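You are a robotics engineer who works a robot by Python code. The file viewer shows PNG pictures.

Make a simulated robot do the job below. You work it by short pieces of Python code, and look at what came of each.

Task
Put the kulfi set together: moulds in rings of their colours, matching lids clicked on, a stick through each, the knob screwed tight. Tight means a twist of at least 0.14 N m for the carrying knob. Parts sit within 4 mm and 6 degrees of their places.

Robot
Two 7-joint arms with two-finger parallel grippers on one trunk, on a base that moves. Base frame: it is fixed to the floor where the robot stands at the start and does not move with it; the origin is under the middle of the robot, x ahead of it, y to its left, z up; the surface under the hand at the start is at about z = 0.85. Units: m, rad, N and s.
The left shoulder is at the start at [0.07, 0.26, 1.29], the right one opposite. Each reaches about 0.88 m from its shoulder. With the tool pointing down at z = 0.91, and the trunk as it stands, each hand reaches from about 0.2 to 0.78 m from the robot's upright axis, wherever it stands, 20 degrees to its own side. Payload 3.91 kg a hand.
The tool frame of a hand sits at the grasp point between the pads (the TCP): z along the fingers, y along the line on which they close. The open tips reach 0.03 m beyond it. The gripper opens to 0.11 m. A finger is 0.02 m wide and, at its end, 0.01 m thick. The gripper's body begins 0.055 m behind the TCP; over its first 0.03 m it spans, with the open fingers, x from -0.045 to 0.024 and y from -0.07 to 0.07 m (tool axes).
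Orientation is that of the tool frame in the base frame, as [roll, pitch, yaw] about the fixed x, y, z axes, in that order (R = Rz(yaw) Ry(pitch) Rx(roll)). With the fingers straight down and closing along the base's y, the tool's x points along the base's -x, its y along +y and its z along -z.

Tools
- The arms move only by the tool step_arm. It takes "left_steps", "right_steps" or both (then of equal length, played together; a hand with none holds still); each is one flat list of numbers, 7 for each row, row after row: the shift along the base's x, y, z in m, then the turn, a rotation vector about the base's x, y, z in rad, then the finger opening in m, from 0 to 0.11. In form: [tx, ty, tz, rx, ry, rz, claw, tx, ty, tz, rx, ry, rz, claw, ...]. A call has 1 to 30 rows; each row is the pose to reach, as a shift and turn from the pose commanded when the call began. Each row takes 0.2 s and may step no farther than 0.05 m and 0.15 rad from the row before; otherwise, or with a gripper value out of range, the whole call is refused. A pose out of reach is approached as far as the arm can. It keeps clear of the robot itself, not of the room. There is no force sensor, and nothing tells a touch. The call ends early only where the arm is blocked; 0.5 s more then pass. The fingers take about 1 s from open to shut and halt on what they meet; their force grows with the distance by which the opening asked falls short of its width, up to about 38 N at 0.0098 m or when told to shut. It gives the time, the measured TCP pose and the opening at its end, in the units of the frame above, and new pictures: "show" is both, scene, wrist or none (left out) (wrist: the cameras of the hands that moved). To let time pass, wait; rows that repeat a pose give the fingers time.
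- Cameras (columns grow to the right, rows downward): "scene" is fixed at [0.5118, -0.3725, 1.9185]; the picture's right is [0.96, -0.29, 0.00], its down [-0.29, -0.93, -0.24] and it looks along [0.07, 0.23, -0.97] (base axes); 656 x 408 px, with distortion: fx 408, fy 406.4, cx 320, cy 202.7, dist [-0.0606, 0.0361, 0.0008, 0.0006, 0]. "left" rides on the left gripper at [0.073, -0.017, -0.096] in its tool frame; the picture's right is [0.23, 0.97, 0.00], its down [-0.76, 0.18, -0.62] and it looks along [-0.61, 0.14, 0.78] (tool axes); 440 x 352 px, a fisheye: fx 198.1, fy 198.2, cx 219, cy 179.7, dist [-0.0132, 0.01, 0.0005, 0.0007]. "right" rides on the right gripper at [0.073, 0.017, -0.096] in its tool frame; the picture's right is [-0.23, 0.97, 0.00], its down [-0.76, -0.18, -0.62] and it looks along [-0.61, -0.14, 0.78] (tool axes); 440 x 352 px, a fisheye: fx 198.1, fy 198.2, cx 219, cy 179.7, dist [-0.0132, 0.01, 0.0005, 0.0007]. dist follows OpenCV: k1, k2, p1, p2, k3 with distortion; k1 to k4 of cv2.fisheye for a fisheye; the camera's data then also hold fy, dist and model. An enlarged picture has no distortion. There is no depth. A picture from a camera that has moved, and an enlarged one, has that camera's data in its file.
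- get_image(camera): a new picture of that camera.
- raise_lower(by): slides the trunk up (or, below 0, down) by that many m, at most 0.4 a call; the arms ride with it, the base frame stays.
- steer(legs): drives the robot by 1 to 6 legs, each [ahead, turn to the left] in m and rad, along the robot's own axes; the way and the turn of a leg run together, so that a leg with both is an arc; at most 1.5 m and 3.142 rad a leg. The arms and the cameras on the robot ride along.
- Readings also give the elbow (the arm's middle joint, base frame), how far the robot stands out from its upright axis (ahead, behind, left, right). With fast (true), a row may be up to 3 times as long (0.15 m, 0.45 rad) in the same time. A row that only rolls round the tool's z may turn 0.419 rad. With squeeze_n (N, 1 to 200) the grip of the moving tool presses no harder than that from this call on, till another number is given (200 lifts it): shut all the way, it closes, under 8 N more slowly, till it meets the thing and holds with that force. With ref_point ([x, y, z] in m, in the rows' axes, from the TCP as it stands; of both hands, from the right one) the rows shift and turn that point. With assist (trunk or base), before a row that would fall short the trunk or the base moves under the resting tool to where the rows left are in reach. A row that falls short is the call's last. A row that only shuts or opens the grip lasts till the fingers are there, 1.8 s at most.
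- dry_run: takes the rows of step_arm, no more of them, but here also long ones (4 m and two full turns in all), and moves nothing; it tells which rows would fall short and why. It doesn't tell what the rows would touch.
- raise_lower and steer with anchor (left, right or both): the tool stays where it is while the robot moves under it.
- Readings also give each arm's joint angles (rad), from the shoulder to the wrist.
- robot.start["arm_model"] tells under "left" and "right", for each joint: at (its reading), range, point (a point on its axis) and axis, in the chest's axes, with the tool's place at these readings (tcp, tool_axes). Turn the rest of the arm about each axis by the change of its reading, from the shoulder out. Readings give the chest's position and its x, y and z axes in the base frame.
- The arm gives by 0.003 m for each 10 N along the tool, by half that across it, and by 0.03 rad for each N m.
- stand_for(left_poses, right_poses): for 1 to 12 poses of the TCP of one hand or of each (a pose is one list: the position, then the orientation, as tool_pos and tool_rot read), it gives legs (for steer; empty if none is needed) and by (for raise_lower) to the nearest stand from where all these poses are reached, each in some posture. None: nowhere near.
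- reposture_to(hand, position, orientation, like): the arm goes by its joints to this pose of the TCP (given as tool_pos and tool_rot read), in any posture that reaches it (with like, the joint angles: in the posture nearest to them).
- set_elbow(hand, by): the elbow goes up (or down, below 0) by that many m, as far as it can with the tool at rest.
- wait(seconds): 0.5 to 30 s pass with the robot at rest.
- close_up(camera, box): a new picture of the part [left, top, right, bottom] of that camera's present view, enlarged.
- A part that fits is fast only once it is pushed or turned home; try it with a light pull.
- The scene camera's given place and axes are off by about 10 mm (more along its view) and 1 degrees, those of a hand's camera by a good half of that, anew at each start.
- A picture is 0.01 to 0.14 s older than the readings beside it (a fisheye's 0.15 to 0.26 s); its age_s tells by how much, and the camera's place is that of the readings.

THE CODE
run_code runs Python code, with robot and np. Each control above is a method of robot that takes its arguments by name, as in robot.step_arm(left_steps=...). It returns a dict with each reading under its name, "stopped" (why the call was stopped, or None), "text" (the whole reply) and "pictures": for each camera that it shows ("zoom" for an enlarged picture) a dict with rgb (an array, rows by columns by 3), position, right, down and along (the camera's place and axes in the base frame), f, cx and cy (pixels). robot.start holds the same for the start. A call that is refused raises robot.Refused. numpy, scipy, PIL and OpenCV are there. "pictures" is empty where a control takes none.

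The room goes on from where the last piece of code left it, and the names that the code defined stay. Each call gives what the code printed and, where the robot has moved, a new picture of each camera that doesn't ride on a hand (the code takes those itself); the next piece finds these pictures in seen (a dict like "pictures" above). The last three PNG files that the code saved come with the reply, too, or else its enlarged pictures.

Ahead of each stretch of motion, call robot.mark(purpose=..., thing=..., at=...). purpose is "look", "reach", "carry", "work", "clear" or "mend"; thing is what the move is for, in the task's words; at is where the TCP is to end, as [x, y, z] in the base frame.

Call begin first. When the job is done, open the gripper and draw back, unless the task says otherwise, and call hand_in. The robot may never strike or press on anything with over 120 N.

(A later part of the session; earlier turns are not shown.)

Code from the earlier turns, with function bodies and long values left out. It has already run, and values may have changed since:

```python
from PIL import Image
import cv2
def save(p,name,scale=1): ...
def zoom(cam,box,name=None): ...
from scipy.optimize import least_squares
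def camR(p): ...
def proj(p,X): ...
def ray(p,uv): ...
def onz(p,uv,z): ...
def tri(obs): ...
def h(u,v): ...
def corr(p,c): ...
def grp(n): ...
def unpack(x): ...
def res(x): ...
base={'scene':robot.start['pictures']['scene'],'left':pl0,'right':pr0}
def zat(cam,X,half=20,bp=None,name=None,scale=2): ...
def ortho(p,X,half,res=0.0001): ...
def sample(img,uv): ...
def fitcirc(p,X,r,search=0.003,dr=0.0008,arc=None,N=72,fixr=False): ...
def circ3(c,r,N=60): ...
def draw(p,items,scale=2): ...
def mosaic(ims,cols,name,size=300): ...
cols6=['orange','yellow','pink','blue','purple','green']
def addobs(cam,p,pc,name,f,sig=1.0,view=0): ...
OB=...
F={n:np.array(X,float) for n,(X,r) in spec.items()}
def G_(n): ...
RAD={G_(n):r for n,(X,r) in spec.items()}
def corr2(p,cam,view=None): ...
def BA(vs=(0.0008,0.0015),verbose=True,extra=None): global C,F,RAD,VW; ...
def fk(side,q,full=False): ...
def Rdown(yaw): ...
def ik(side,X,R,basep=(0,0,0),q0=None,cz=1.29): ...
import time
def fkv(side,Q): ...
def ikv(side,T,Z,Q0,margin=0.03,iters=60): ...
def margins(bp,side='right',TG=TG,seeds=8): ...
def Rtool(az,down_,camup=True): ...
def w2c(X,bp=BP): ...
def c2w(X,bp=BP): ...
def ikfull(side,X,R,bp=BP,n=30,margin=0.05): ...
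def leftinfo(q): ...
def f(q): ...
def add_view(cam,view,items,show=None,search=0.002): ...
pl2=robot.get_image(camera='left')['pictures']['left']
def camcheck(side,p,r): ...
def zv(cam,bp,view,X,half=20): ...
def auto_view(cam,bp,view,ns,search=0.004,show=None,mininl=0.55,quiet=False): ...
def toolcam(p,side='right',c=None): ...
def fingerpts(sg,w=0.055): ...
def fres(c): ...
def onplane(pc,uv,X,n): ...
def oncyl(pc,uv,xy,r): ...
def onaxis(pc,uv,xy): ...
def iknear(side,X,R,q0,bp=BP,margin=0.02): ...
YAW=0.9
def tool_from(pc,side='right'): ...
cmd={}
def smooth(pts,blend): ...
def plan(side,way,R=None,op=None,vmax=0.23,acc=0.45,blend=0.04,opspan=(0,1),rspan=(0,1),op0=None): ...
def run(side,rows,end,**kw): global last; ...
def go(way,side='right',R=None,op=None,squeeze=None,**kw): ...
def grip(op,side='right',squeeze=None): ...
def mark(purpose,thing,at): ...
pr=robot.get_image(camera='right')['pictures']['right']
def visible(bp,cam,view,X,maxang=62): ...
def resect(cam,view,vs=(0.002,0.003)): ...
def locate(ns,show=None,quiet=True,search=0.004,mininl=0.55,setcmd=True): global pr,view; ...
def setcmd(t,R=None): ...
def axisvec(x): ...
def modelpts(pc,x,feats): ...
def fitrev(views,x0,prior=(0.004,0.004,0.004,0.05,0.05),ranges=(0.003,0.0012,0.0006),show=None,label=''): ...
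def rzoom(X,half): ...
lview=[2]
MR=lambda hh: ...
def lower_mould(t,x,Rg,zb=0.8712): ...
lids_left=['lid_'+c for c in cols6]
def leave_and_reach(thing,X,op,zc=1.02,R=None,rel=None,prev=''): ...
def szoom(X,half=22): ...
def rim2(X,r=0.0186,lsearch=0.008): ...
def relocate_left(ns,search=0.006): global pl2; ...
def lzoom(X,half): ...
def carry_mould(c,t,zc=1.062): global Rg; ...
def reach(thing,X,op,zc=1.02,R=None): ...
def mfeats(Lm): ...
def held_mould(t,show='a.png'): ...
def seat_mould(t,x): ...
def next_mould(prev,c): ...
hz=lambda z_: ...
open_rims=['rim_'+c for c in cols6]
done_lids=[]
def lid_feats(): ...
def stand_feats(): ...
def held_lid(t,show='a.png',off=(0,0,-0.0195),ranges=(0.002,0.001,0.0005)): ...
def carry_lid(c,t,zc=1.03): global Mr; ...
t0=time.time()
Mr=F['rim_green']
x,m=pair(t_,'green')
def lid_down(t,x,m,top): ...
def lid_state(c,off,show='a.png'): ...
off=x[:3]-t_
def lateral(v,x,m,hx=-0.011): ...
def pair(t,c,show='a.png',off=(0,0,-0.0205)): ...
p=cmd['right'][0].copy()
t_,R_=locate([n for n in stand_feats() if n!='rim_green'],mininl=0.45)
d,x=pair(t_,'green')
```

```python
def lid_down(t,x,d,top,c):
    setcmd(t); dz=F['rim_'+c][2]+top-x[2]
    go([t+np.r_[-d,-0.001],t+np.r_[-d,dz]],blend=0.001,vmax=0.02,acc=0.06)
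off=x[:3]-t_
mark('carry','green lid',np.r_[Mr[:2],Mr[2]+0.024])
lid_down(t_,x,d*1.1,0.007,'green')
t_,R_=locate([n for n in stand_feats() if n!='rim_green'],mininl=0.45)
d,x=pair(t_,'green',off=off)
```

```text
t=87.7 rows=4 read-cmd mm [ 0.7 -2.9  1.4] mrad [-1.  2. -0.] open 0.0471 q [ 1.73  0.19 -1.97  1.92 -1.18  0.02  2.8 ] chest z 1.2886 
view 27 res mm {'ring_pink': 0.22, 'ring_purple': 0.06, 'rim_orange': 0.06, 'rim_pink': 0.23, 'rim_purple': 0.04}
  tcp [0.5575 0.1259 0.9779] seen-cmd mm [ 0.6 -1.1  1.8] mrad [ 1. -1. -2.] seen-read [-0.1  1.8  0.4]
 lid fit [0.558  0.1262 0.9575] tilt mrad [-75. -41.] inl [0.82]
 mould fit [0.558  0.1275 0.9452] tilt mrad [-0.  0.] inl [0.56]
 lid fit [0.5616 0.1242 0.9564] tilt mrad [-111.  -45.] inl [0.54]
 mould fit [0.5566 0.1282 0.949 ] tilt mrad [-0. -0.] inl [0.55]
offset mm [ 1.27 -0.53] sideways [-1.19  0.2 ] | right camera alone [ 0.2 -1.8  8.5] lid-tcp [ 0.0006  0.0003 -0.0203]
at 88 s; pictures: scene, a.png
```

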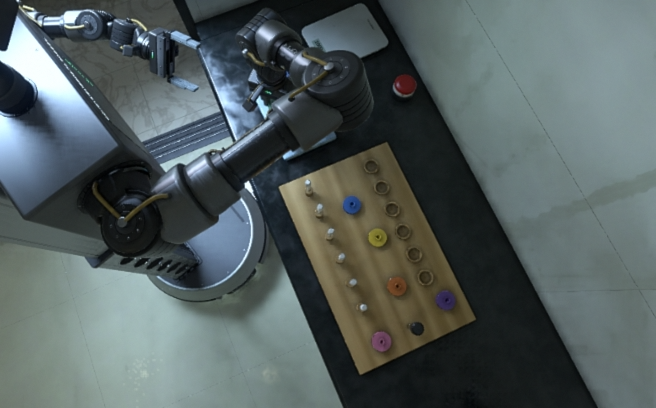

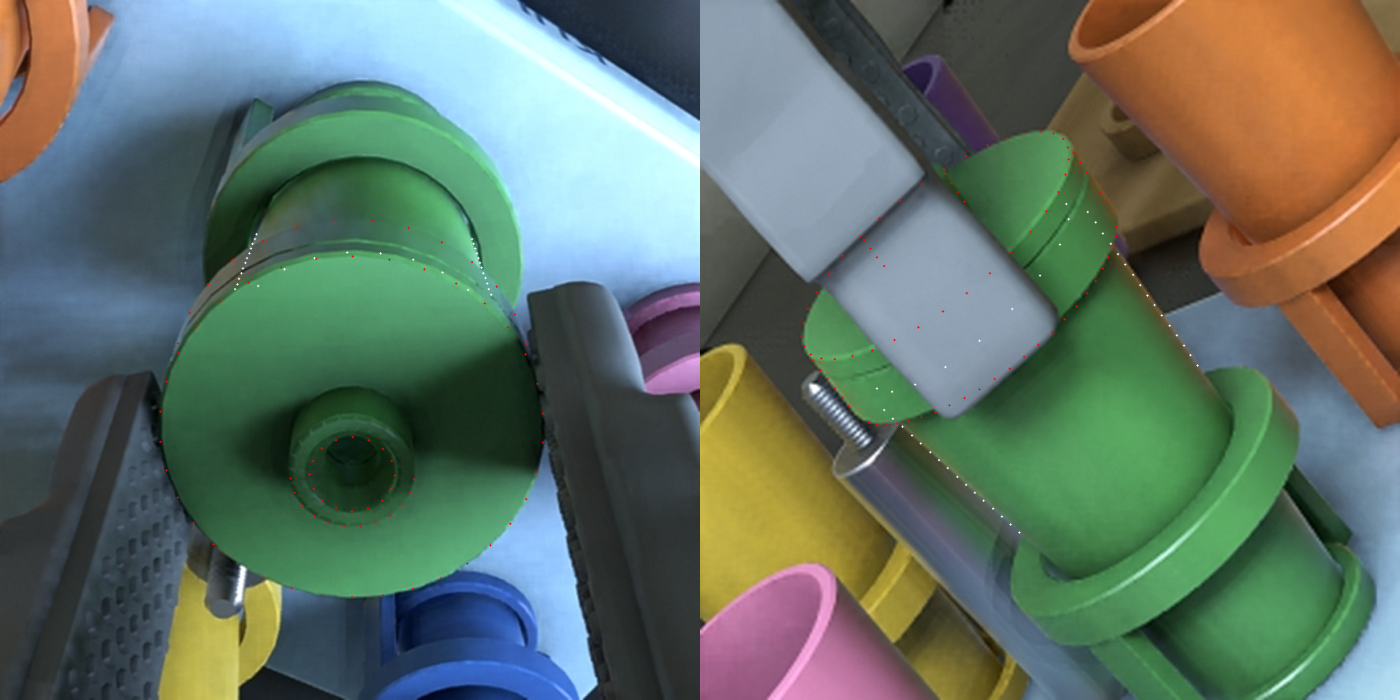

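```python
p=cmd['right'][0].copy(); mark('work','green lid',p+[-0.0006,0.0006,-0.005])
go([p+[-0.0006,0.0006,-0.005]],vmax=0.02,acc=0.06)
t_,R_=locate([n for n in stand_feats() if n!='rim_green'],mininl=0.45)
def lid_now(t,c,off,tilt=(0,0),show='a.png'):
    X=t+off; a_,b_=lid_feats(); Mr=F['rim_'+c]
    vr,vl=rzoom(X-[0,0,0.018],54),lzoom(X-[0,0,0.02],22); ims=[];xs=[]
    for v,f1 in ((vr,a_),(vl,b_)):
        x=fitrev([(v,f1)],np.r_[X,tilt],ranges=(0.002,0.001,0.0005),prior=(0.001,0.001,0.002,0.05,0.05),label=' lid'); xs.append(x)
        ims.append(draw(v,[(modelpts(v,x,f1)[0][::2],(255,0,0))],2))
    mosaic(ims,2,show,700); x=xs[0]
    print('lid-rim mm',((x[:3]-Mr)*1000).round(1),'left z',round((xs[1][2]-Mr[2])*1000,1),'lid-tcp',x[:3]-t); return x
x=lid_now(t_,'green',off,(-0.04,-0.02))
```

```text
t=88.5 rows=3 read-cmd mm [-1.4 -0.5  5.1] mrad [-3.  3. -0.] open 0.0471 q [ 1.72  0.18 -1.97  1.92 -1.17  0.02  2.79] chest z 1.2881 
view 28 res mm {'ring_orange': 0.22, 'ring_green': 0.36, 'rim_orange': 0.15, 'rim_pink': 0.2, 'rim_purple': 0.11}
  tcp [0.5561 0.1262 0.9749] seen-cmd mm [-0.2 -1.3  3.8] mrad [-1.  0.  0.] seen-read [ 1.2 -0.9 -1.3]
 lid fit [0.5566 0.1265 0.9546] tilt mrad [-71. -38.] inl [0.78]
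 lid fit [0.5594 0.1253 0.9537] tilt mrad [-90. -45.] inl [0.51]
lid-rim mm [-1.3 -1.5  5.5] left z 4.7 lid-tcp [ 0.0005  0.0002 -0.0203]
at 89 s; pictures: scene, a.png
```

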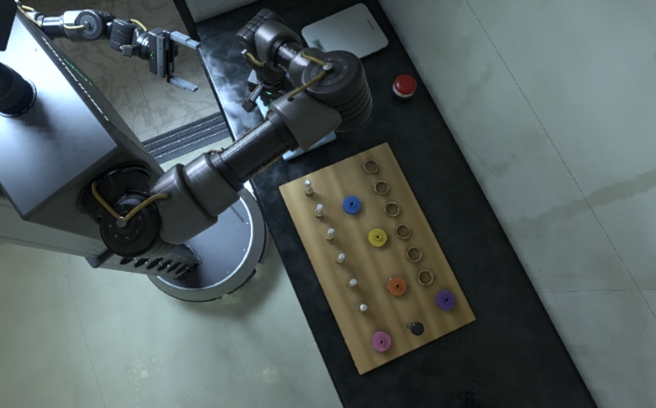

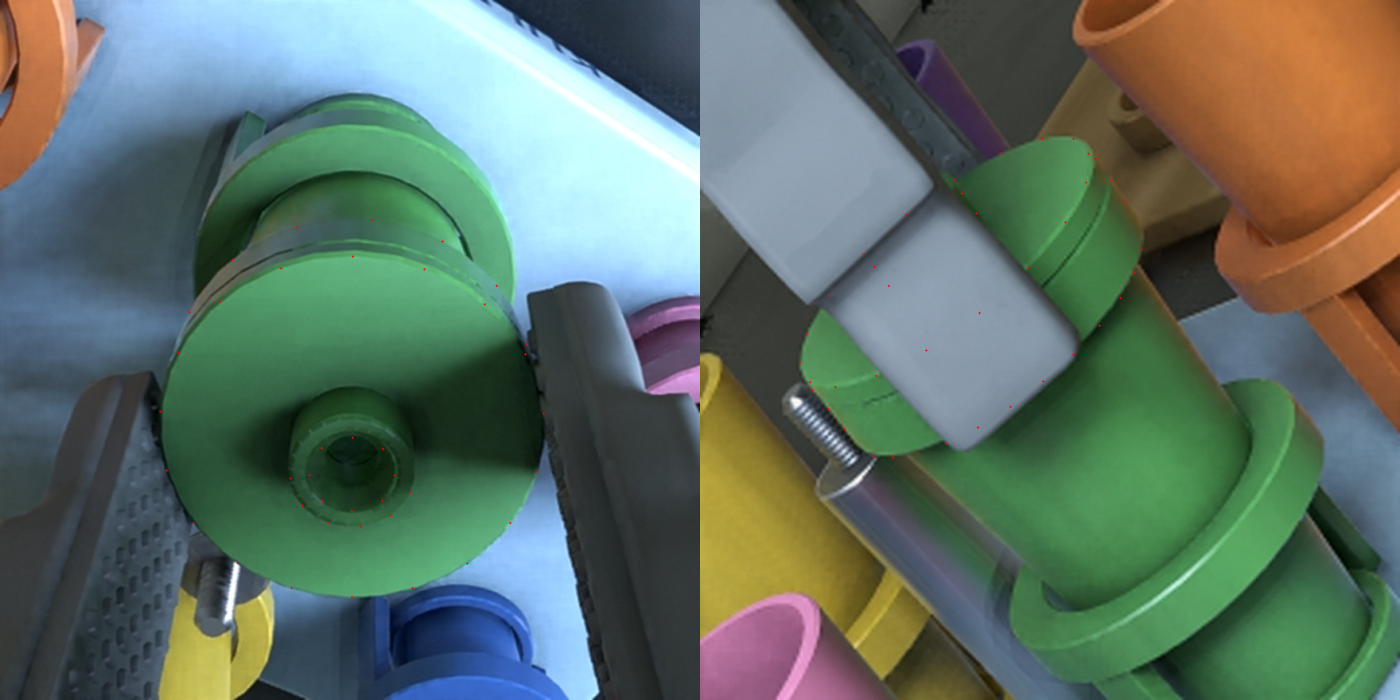

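```python
p=cmd['right'][0].copy()
go([p+[0.0006,0.0008,-0.006]],vmax=0.02,acc=0.06)
t_,R_=locate([n for n in stand_feats() if n!='rim_green'],mininl=0.45)
x=lid_now(t_,'green',off,(-0.02,-0.01))
```

```text
t=89.5 rows=4 read-cmd mm [-1.  -1.5  9.9] mrad [ 0.  0. -0.] open 0.0471 q [ 1.72  0.18 -1.97  1.91 -1.17  0.01  2.79] chest z 1.2884 
view 29 res mm {'ring_purple': 0.08, 'ring_green': 0.21, 'rim_orange': 0.04, 'rim_pink': 0.1, 'rim_purple': 0.03}
  tcp [0.5566 0.1271 0.9729] seen-cmd mm [-0.4 -1.3  7.9] mrad [ 2. -0. -0.] seen-read [ 0.7  0.2 -2.1]
 lid fit [0.5571 0.1276 0.9529] tilt mrad [-18.  13.] inl [0.79]
 lid fit [0.561  0.1264 0.9517] tilt mrad [-30.  14.] inl [0.57]
lid-rim mm [-0.8 -0.4  3.9] left z 2.6 lid-tcp [ 0.0006  0.0004 -0.02  ]
at 89 s; pictures: scene, a.png
```

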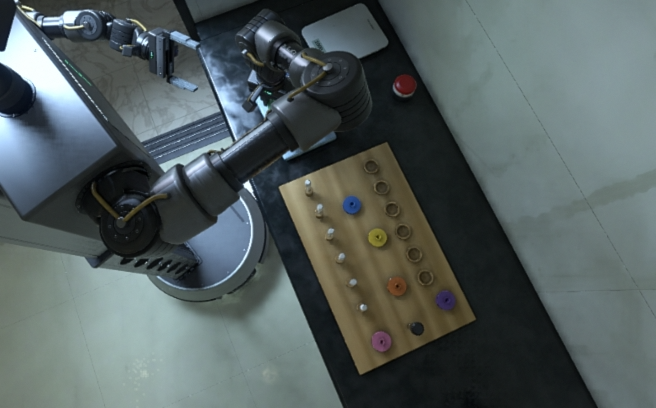

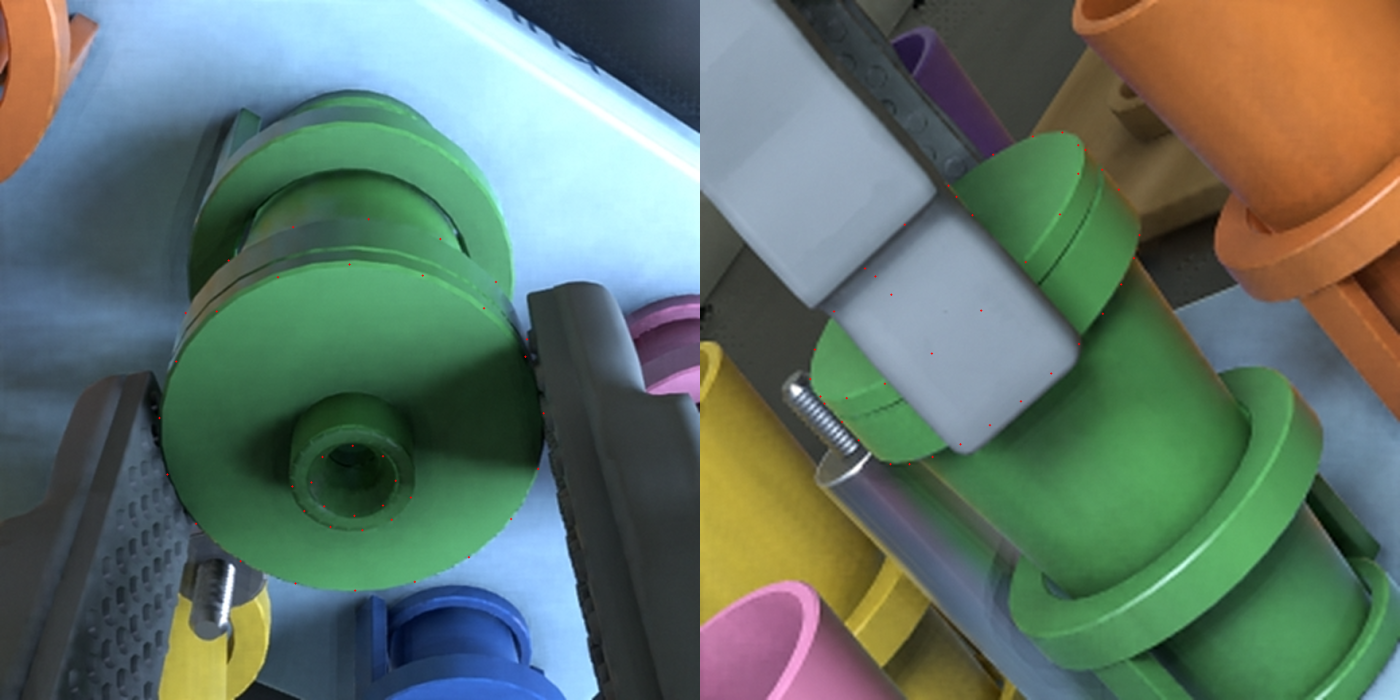

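```python
RB=[165,95,270,200]
def pull_check(c,t,lift=0.0055,show='a.png'):
    Mr=F['rim_'+c]
    r0=zoom('right',RB); l0=lzoom(Mr-[0,0,0.04],30)
    p=cmd['right'][0].copy(); tgt=np.r_[p[:2],t[2]+lift]
    mark('work',c+' lid',tgt); go([tgt],vmax=0.04,acc=0.1)
    r1=zoom('right',RB); l1=lzoom(Mr-[0,0,0.04],30)
    Image.fromarray(np.vstack([np.hstack([cv2.resize(q['rgb'],(620,620),interpolation=cv2.INTER_CUBIC) for q in pr_]) for pr_ in ((r0,r1),(l0,l1))])).save(show)
    return locate([n for n in stand_feats() if n!='rim_'+c],mininl=0.45)[0]
t_seat=t_.copy()
t_=pull_check('green',t_); print('lifted',t_-t_seat)
```

```text
t=90.5 rows=4 read-cmd mm [-1.3 -2.2  2. ] mrad [-1. -1. -0.] open 0.0469 q [ 1.73  0.18 -1.96  1.93 -1.18  0.02  2.8 ] chest z 1.288 
view 30 res mm {'ring_orange': 0.16, 'ring_purple': 0.12, 'ring_green': 0.34, 'rim_orange': 0.06, 'rim_pink': 0.18, 'rim_purple': 0.04}
  tcp [0.5566 0.127  0.9783] seen-cmd mm [-0.3 -1.4 -0.2] mrad [-0. -1. -1.] seen-read [ 1.   0.8 -2.1]
lifted [ 0.     -0.0002  0.0053]
at 91 s; pictures: scene, a.png
```

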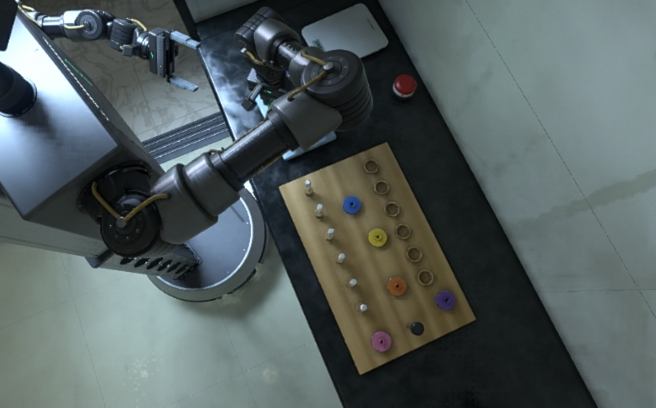

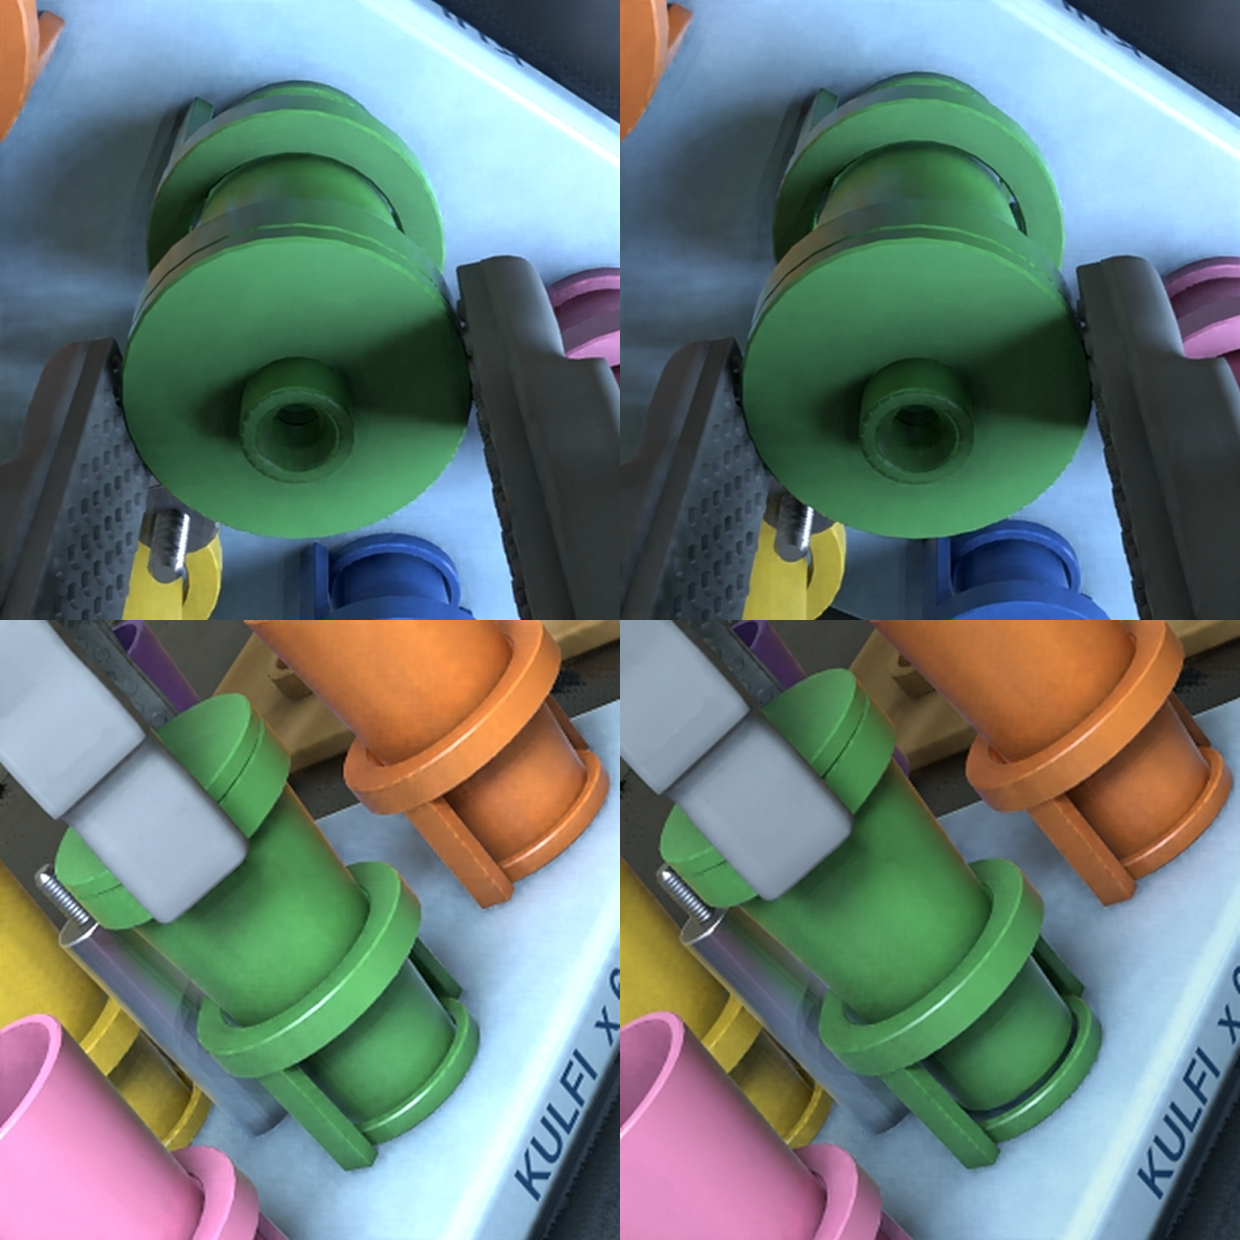

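```python
ZLID=F['lid_green'][2]; ZRIM=F['rim_green'][2]; print(ZLID,ZRIM)
def set_back(c,t_seat):
    p=cmd['right'][0].copy(); t=tool_from(corr2(pr,'right',view))[0]
    mark('carry',c+' mould with its lid',t_seat); go([p+[0,0,t_seat[2]-t[2]-0.0012]],vmax=0.04,acc=0.1)
    open_rims.remove('rim_'+c)
    mark('clear',c+' lid',cmd['right'][0]); grip(0.064)
def to_lid(c,R=None):
    p=cmd['right'][0].copy(); Ld=F['lid_'+c].copy(); mark('reach',c+' lid',Ld+[0,0,0.0195])
    go([np.r_[p[:2],1.025],np.r_[Ld[:2],1.025],Ld+[0,0,0.06]],op=0.064,blend=[0.03,0.05],R=R,rspan=(0.15,0.85))
    t,R_=locate(lids_left+['st%d'%i for i in range(1,7)]); return t
def see_lid(c,add=True):
    """where the lid sits on its mould, from the scene and the left camera"""
    X=F['rim_'+c]+[0,0,0.0036]; a_,b_=lid_feats()
    x=fitrev([(szoom(X),[('circ',0,0.0238,'far',24),('circ',0.0081,0.0073,'far',10),('circ',-0.0127,0.0238,'near',14)]),(lzoom(X,22),b_)],np.r_[X,0,0],ranges=(0.002,0.001,0.0005),prior=(0.002,0.002,0.002,0.02,0.02),label=c+' lid',show='c.png')
    print('  on ring mm',((x[:3]-np.r_[F['ring_'+c][:2],ZRIM])*1000).round(1))
    F['top_'+c]=x[:3].copy(); RAD['top']=RAD['lid']
    if add and 'top_'+c not in done_lids: done_lids.append('top_'+c)
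    return x
def carry_lid(c,t,zc=1.028):
    global Mr
    setcmd(t); Ld=F['lid_'+c].copy(); Mr=F['rim_'+c]
    go([Ld+[0,0,0.019]])
    r=grip(0.0,squeeze=30); assert 0.043<r['right_opening']<0.050
    lids_left.remove('lid_'+c)
    mark('carry',c+' lid',Mr+[0,0,0.024])
    go([np.r_[Ld[:2],zc],np.r_[Mr[:2],zc],Mr+[0,0,0.045]],blend=[0.05,0.025],R=Rdown(YAW),rspan=(0.2,0.8))
    t,R=locate([n for n in stand_feats() if n!='rim_'+c],mininl=0.45)
    d,x=pair(t,c,off=(0,0,-0.020)); return t,d,x
set_back('green',t_seat)
t_=to_lid('blue'); see_lid('green')
t_,d,x=carry_lid('blue',t_)
```

```text
0.8690870579427146 0.9490562564705881
t=91.4 rows=3 read-cmd mm [-0.4 -1.6  1.9] mrad [-1.  2. -0.] open 0.0469 q [ 1.72  0.18 -1.96  1.92 -1.18  0.01  2.79] chest z 1.2881 
t=92.2 rows=1 read-cmd mm [-0.4 -1.3  1.7] mrad [-3. -0. -0.] open 0.0642 q [ 1.71  0.18 -1.97  1.92 -1.18  0.01  2.79] chest z 1.2881 
t=95.3 rows=13 read-cmd mm [ 0.8 -2.   2.5] mrad [-3. -0. -0.] open 0.0642 q [ 1.71  0.98 -2.16  1.95 -1.11 -0.09  2.01] chest z 1.2911 
view 31 res mm {'lid_yellow': 0.09, 'lid_blue': 0.11, 'st1': 0.04}
  tcp [ 0.6767 -0.1699  0.9308] seen-cmd mm [ 1.1 -1.5  1.8] mrad [-3. -0. -1.] seen-read [ 0.3  0.6 -0.8]
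green lid fit [0.5594 0.1272 0.9535] tilt mrad [ 6. -2.] inl [0.35, 0.74]
  on ring mm [ 0.9 -0.3  4.4]
t=96.6 rows=4 read-cmd mm [-1.8  0.6  1.8] mrad [ 0.  0. -0.] open 0.0642 q [ 1.58  0.96 -2.12  1.88 -1.05 -0.15  1.96] chest z 1.2908 
t=97.6 rows=1 read-cmd mm [-1.2 -0.8  0.5] mrad [ 1. -2. -0.] open 0.047 q [ 1.58  0.96 -2.12  1.88 -1.04 -0.16  1.96] chest z 1.2907 
t=101.3 rows=15 read-cmd mm [ 0.2 -1.  -1.4] mrad [ 1. -2. -0.] open 0.0471 q [ 1.72  0.01 -1.97  1.39 -1.2   0.22  2.47] chest z 1.2898 
view 32 res mm {'ring_yellow': 0.3, 'ring_blue': 0.08, 'rim_yellow': 0.12, 'rim_pink': 0.13, 'rim_purple': 0.13}
  tcp [0.6303 0.2138 0.9927] seen-cmd mm [-0.2 -0.4 -1.3] mrad [ 1. -2. -1.] seen-read [-0.5  0.6  0. ]
 lid fit [0.6299 0.2131 0.9742] tilt mrad [-1. -2.] inl [0.73]
 mould fit [0.6298 0.2135 0.9496] tilt mrad [-0.  0.] inl [0.91]
 lid fit [0.6213 0.2156 0.976 ] tilt mrad [-13. -12.] inl [0.55]
 mould fit [0.6227 0.2157 0.9518] tilt mrad [-0.  0.] inl [0.83]
offset mm [ 0.24 -0.34] sideways [-0.42 -0.27] | right camera alone [-0.6 -1.2 25.1] lid-tcp [-0.0004 -0.0007 -0.0185]
at 101 s; pictures: scene, c.png, a.png
```

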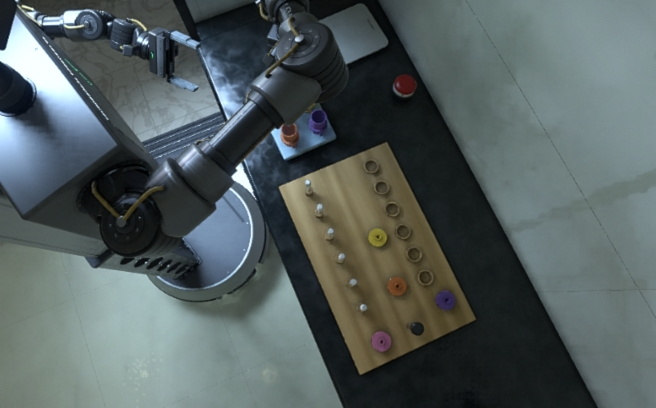

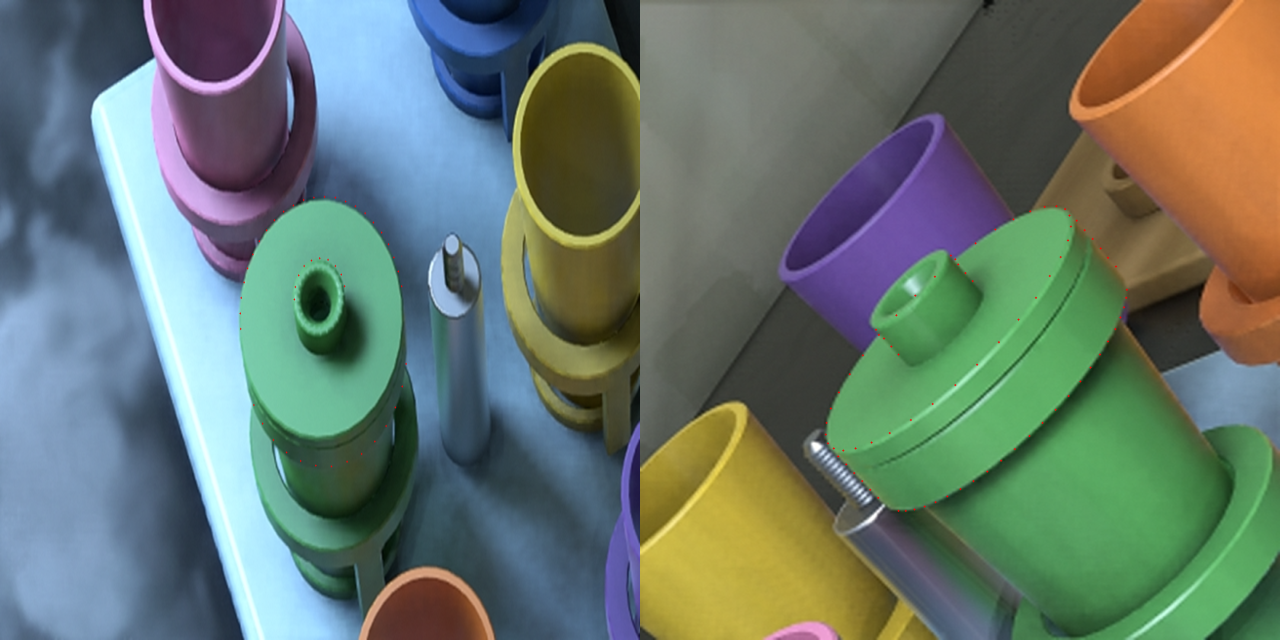

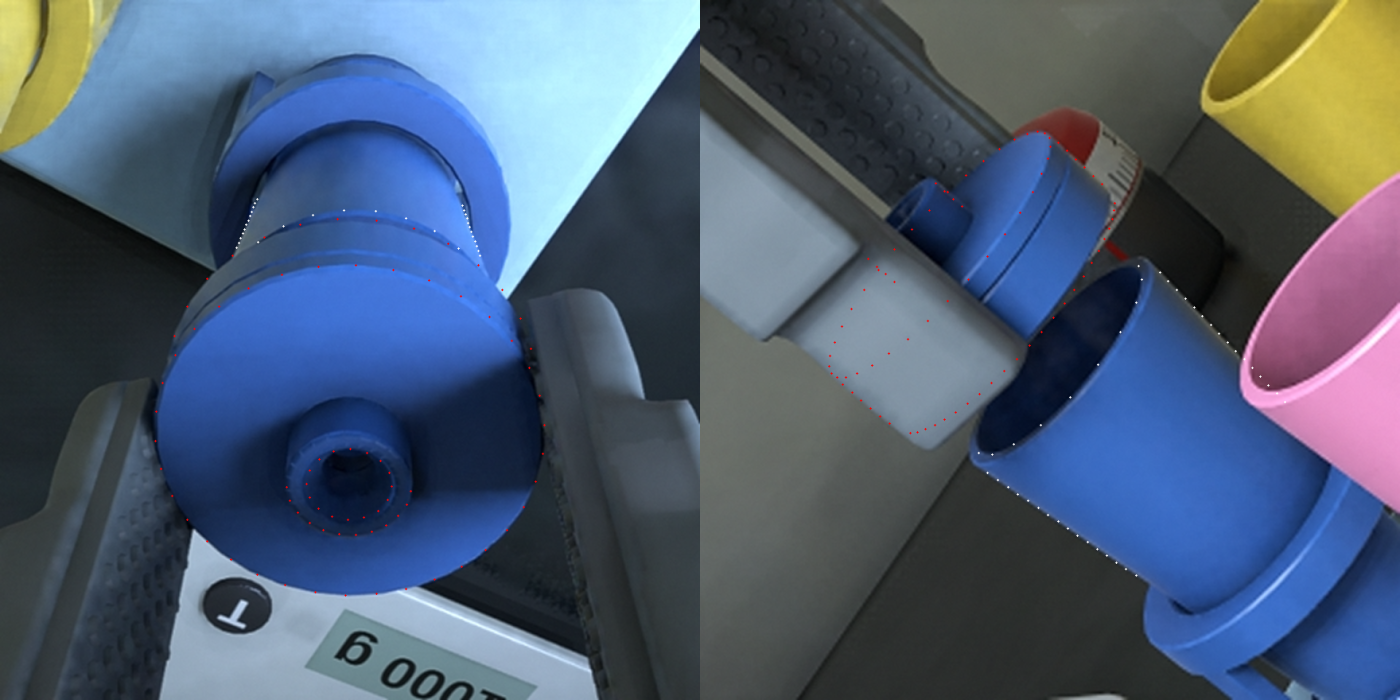

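```python
def pair(t,c,show='a.png',off=(0,0,-0.0205),tilt=(0,0)):
    X=t+off; a_,b_=lid_feats(); Mr=F['rim_'+c]; gap=X[2]-0.0127-Mr[2]
    vr,vl=rzoom(X-[0,0,0.018],54),lzoom(X-[0,0,0.025],26)
    ma=[('sil',-0.018 if gap>0.008 else -0.024,MR(-0.018 if gap>0.008 else -0.024),-0.038,MR(-0.038),12)]+([('circ',0,0.0203,(-0.6,0.6),8)] if gap>0.009 else [])
    mb=[('sil',-0.003+min(gap,0),MR(-0.003+min(gap,0))+0.0002,-0.032,MR(-0.032)+0.0002,16)]+([('circ',0,0.0187,(-1.5,1.5),10)] if gap>0.009 else [])
    b_=[(f[0],f[1],f[2]+0.0002,*f[3:]) if f[0]=='circ' else f for f in b_]
    A=[];b=[];ims=[];xs=[];ms=[]
    for v,f1,f2,pz in ((vr,a_,ma,0.002),(vl,b_,mb,0.0007)):
        x=fitrev([(v,f1)],np.r_[X if not xs else xs[0][:3],tilt if not xs else xs[0][3:]],ranges=(0.002,0.001,0.0005),prior=(pz,pz,pz,0.01,0.01),label=' lid')
        m=fitrev([(v,f2)],np.r_[Mr,0,0],ranges=(0.0015,0.0008,0.0005),prior=(0.0005,0.0005,0.0003,0.0003,0.0003),label=' mould')
        d,w=lateral(v,x,m); A.append(w); b.append(d); xs.append(x); ms.append(m)
        ims.append(draw(v,[(modelpts(v,x,f1)[0],(255,0,0)),(modelpts(v,m,f2)[0],(255,255,255))],2))
    mosaic(ims,2,show,700); d=np.linalg.solve(A,b); x=xs[0]
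    print('offset mm',(d*1000).round(2),'sideways',np.round(np.array(b)*1000,2),'| right camera alone',((x[:3]-Mr)*1000).round(1),'lid-tcp',x[:3]-t)
    return d,x
_ls=least_squares
def least_squares(f,x0,**kw):
    return _ls(f,x0,**kw)
def lid_step(t,x,d,top,c,v=0.04,a=0.12):
    setcmd(t); dz=F['rim_'+c][2]+top-x[2]; off=x[:3]-t
    go([t+np.r_[-d,0.35*dz],t+np.r_[-d,dz]],blend=0.002,vmax=v,acc=a)
    t,R=locate([n for n in stand_feats() if n!='rim_'+c],mininl=0.45)
    d,x=pair(t,c,off=off,tilt=x[3:]); return t,d,x
t_,d,x=lid_step(t_,x,d,0.0138,'blue')
```

```text
t=102.4 rows=4 read-cmd mm [-0.3  0.2  1. ] mrad [ 1. -2. -0.] open 0.0471 q [ 1.7   0.01 -1.98  1.38 -1.2   0.2   2.47] chest z 1.2898 
view 33 res mm {'ring_pink': 0.19, 'ring_blue': 0.16, 'ring_purple': 0.35, 'rim_yellow': 0.09, 'rim_pink': 0.02, 'rim_purple': 0.23}
  tcp [0.6298 0.214  0.9828] seen-cmd mm [-0.2 -0.2  1.4] mrad [-0. -2. -1.] seen-read [ 0.  -0.4  0.4]
 lid fit [0.6297 0.2134 0.964 ] tilt mrad [-6. -1.] inl [0.77]
 mould fit [0.6296 0.2133 0.949 ] tilt mrad [-0.  0.] inl [0.71]
 lid fit [0.626  0.2144 0.9658] tilt mrad [-16. -42.] inl [0.54]
 mould fit [0.629 0.214 0.949] tilt mrad [0. 0.] inl [0.81]
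offset mm [0.19 0.16] sideways [0.01 0.2 ] | right camera alone [-0.9 -0.9 14.9] lid-tcp [-0.0002 -0.0006 -0.0189]
at 102 s; pictures: scene, a.png
```

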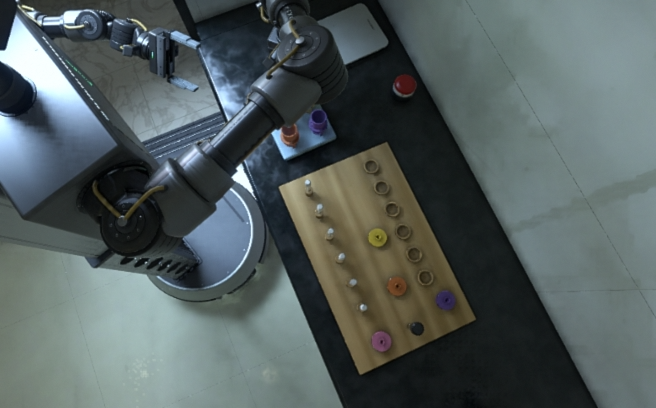

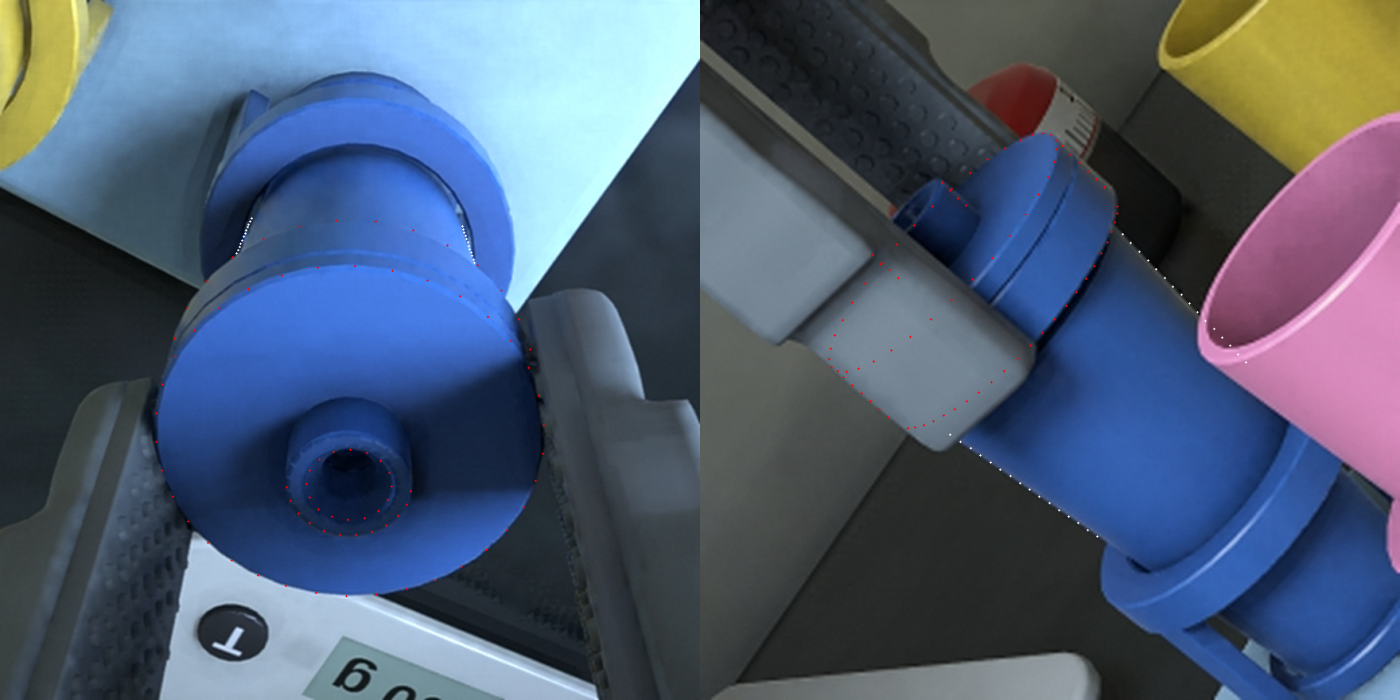

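```python
def press(t,x,d,c,extra=0.0075):
    setcmd(t); dz=F['rim_'+c][2]+0.0037-extra-x[2]; off=x[:3]-t
    mark('work',c+' lid',t+np.r_[-d,dz+extra])
    go([t+np.r_[-d,-0.002],t+np.r_[-d,dz]],blend=0.001,vmax=0.025,acc=0.08)
    t,R=locate([n for n in stand_feats() if n!='rim_'+c],mininl=0.45)
    x=lid_now(t,c,off); return t,x
t_,x=press(t_,x,d,'blue')
```

```text
t=103.7 rows=6 read-cmd mm [-1.8 -0.6  7.1] mrad [ 0. -6. -0.] open 0.0466 q [ 1.69 -0.   -2.01  1.37 -1.16  0.2   2.48] chest z 1.2888 
view 34 res mm {'ring_blue': 0.09, 'ring_purple': 0.27, 'rim_yellow': 0.1, 'rim_pink': 0.12, 'rim_purple': 0.17}
  tcp [0.6284 0.2148 0.9711] seen-cmd mm [-1.3  1.   7. ] mrad [ 0. -8. -3.] seen-read [ 0.6  1.6 -0.1]
 lid fit [0.6282 0.2141 0.9533] tilt mrad [-37.  -5.] inl [0.78]
 lid fit [0.6302 0.2137 0.9528] tilt mrad [-28. -28.] inl [0.55]
lid-rim mm [-2.4 -0.2  4.3] left z 3.8 lid-tcp [-0.0002 -0.0007 -0.0177]
at 104 s; pictures: scene, a.png
```

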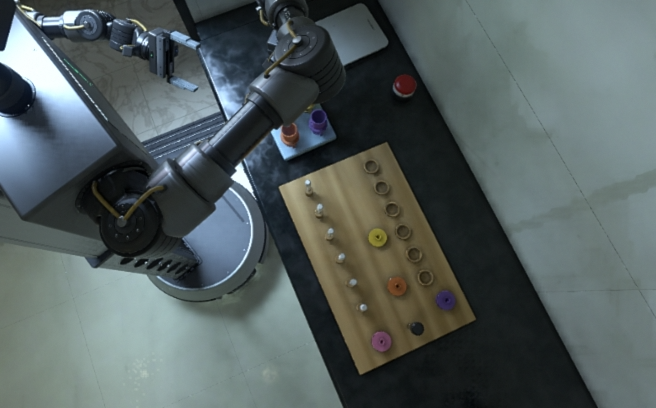

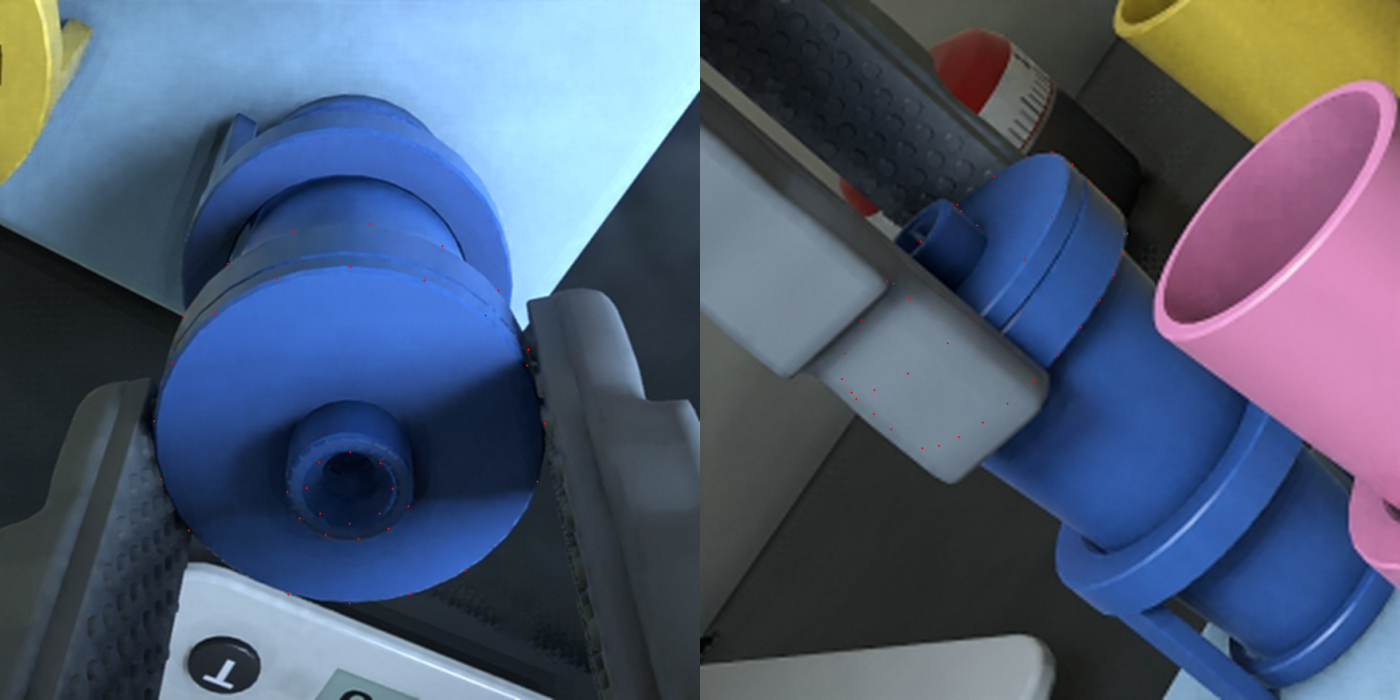

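```python
t_seat=t_.copy()
t_=pull_check('blue',t_); print('lifted',t_-t_seat)
```

```text
t=104.9 rows=4 read-cmd mm [-1.2  1.1  0.5] mrad [ 1. -3.  1.] open 0.0466 q [ 1.7   0.   -2.    1.38 -1.17  0.21  2.48] chest z 1.2894 
view 35 res mm {'ring_yellow': 0.2, 'ring_pink': 0.29, 'ring_blue': 0.14, 'ring_purple': 2.97, 'rim_yellow': 0.21, 'rim_pink': 0.02, 'rim_purple': 0.48}
  tcp [0.6287 0.2146 0.9748] seen-cmd mm [-1.   0.8 -1.8] mrad [-2. -4. -1.] seen-read [ 0.3 -0.3 -2.3]
lifted [ 0.0003 -0.0002  0.0037]
at 105 s; pictures: scene, a.png
```

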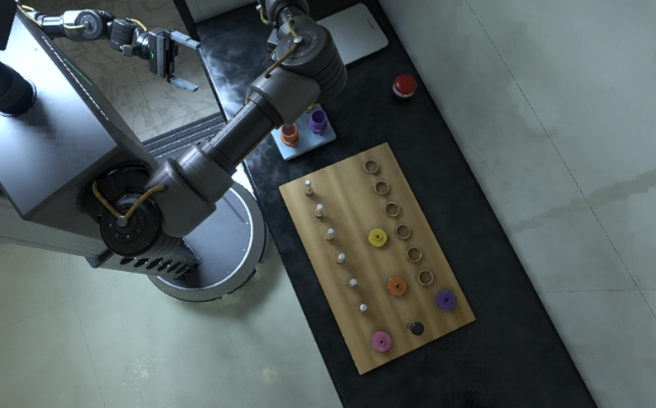

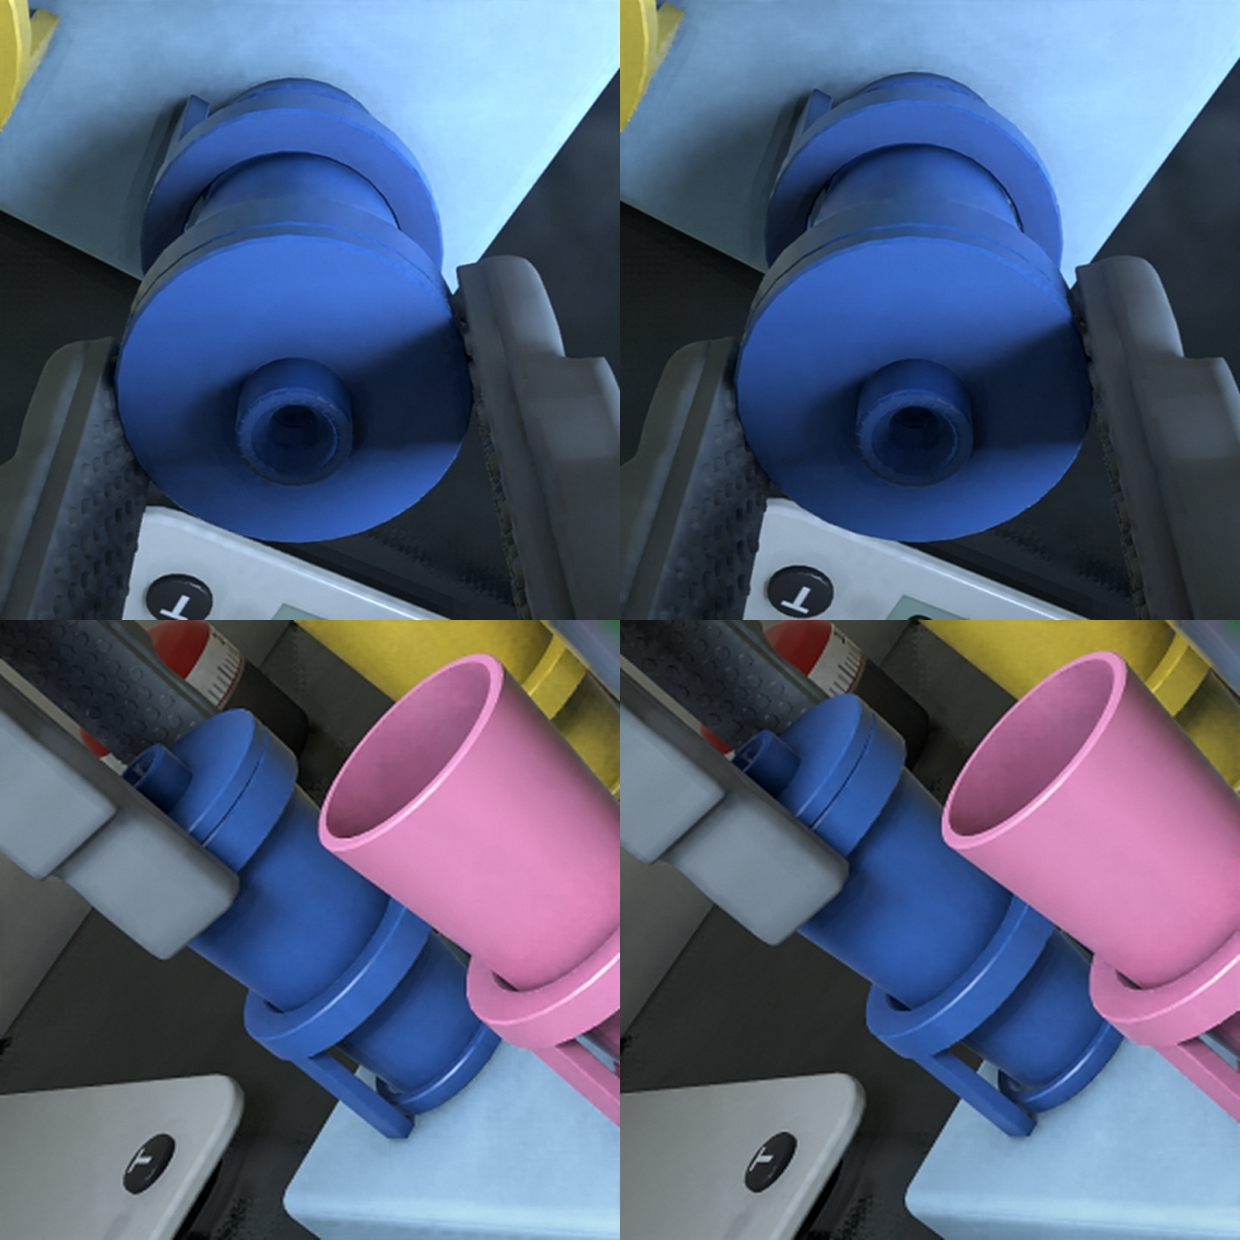

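```python
Rb_=F['ring_blue']
q=lzoom(np.r_[Rb_[:2],0.878],8); save(q,'a.png',2)
```

```text
at 105 s; pictures: a.png
```

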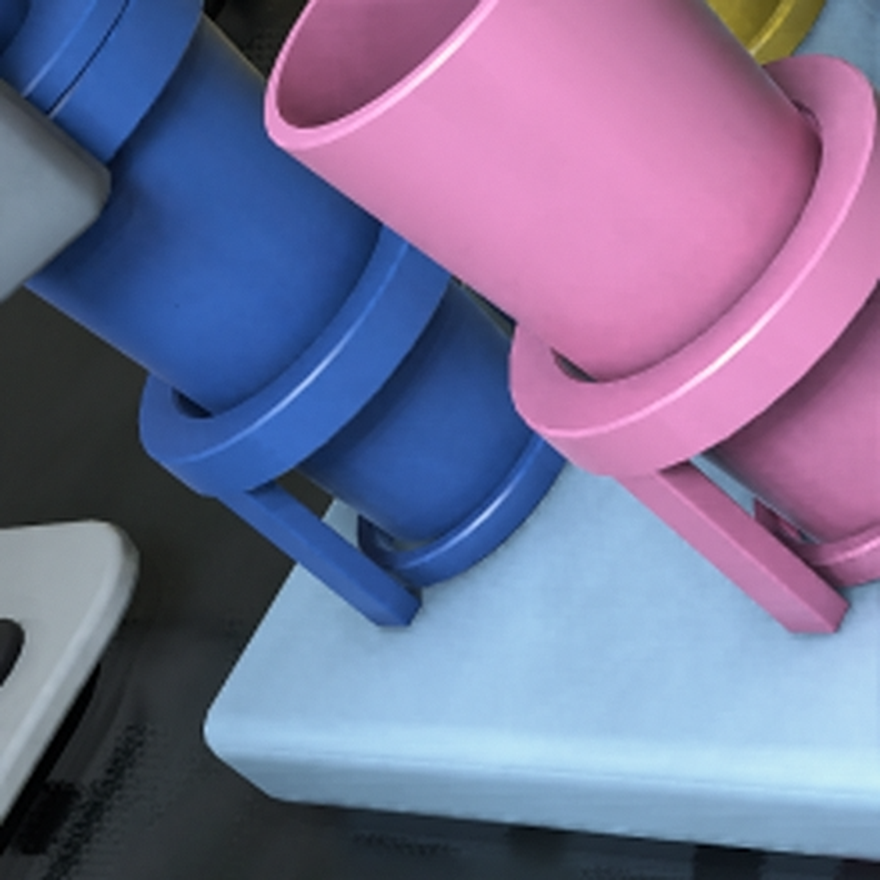

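```python
set_back('blue',t_seat)
t_=to_lid('yellow'); see_lid('blue')
t_,d,x=carry_lid('yellow',t_)
t_,d,x=lid_step(t_,x,d,0.0138,'yellow')
```

```text
t=105.7 rows=3 read-cmd mm [-1.1 -0.2 -0.2] mrad [-0. -2.  1.] open 0.0466 q [ 1.69  0.   -2.    1.37 -1.17  0.2   2.47] chest z 1.2895 
t=106.5 rows=1 read-cmd mm [-1.  -0.1 -0.4] mrad [-0. -2.  1.] open 0.0638 q [ 1.69  0.   -2.    1.37 -1.17  0.2   2.47] chest z 1.2895 
t=110.3 rows=16 read-cmd mm [-0.9  0.1 -1.1] mrad [-0. -2.  1.] open 0.0638 q [ 1.72  1.18 -2.16  1.76 -1.11 -0.03  1.64] chest z 1.2912 
view 36 res mm {'lid_orange': 0.18, 'lid_yellow': 0.06, 'lid_purple': 0.1, 'st3': 0.05}
  tcp [ 0.713  -0.272   0.9268] seen-cmd mm [-0.3  0.4 -2.2] mrad [-1.  1. -1.] seen-read [ 0.6  0.4 -1.2]
blue lid fit [0.63   0.2137 0.953 ] tilt mrad [-5.  7.] inl [0.79, 0.6]
  on ring mm [-0.3 -0.3  4. ]
t=111.4 rows=3 read-cmd mm [-1.8 -0.6  2.1] mrad [ 1. -3.  1.] open 0.0638 q [ 1.61  1.15 -2.16  1.7  -1.02 -0.05  1.61] chest z 1.2912 
t=112.4 rows=1 read-cmd mm [-1.6 -0.8  1.7] mrad [ 1. -3.  1.] open 0.0473 q [ 1.61  1.15 -2.16  1.7  -1.02 -0.05  1.61] chest z 1.2912 
t=115.9 rows=15 read-cmd mm [1.  2.2 2.6] mrad [ 1. -3.  1.] open 0.0473 q [ 1.74  0.21 -1.96  1.61 -1.21  0.15  2.48] chest z 1.2882 
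view 37 res mm {'ring_orange': 0.26, 'ring_yellow': 0.08, 'ring_blue': 0.27, 'rim_pink': 0.21, 'rim_purple': 0.15, 'top_green': 0.57, 'top_blue': 0.13}
  tcp [0.6449 0.1423 0.9961] seen-cmd mm [2.2 1.6 2.1] mrad [ 2.  0. -2.] seen-read [ 1.2 -0.7 -0.6]
 lid fit [0.6451 0.1421 0.9764] tilt mrad [6. 0.] inl [0.74]
 mould fit [0.6421 0.1402 0.9491] tilt mrad [-0. -0.] inl [1.0]
 lid fit [0.6458 0.1422 0.976 ] tilt mrad [10.  5.] inl [0.55]
 mould fit [0.6385 0.1425 0.9506] tilt mrad [0. 0.] inl [0.88]
offset mm [2.49 1.62] sideways [-0.21  2.48] | right camera alone [ 2.4  1.4 27.3] lid-tcp [ 0.0002 -0.0002 -0.0198]
t=117.0 rows=4 read-cmd mm [-2.3 -1.2  0.5] mrad [ 1. -3.  1.] open 0.0473 q [ 1.71  0.21 -1.96  1.62 -1.2   0.12  2.49] chest z 1.2883 
view 38 res mm {'ring_orange': 0.29, 'ring_yellow': 0.11, 'ring_blue': 0.18, 'ring_purple': 0.31, 'rim_pink': 0.27, 'rim_purple': 0.03, 'top_green': 0.54, 'top_blue': 0.16}
  tcp [0.6405 0.1404 0.9838] seen-cmd mm [-1.9 -0.3  1.2] mrad [ 2.  2. -1.] seen-read [0.4 0.9 0.7]
 lid fit [0.6407 0.1403 0.9638] tilt mrad [3. 7.] inl [0.78]
 mould fit [0.642  0.1402 0.949 ] tilt mrad [ 0. -0.] inl [0.67]
 lid fit [0.6413 0.1398 0.964 ] tilt mrad [-7.  5.] inl [0.51]
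 mould fit [0.6412 0.141  0.9489] tilt mrad [0. 0.] inl [0.91]
offset mm [-1.77 -0.34] sideways [ 0.78 -1.02] | right camera alone [-1.9 -0.5 14.8] lid-tcp [ 0.0002 -0.0001 -0.0199]
at 117 s; pictures: scene, c.png, a.png
```

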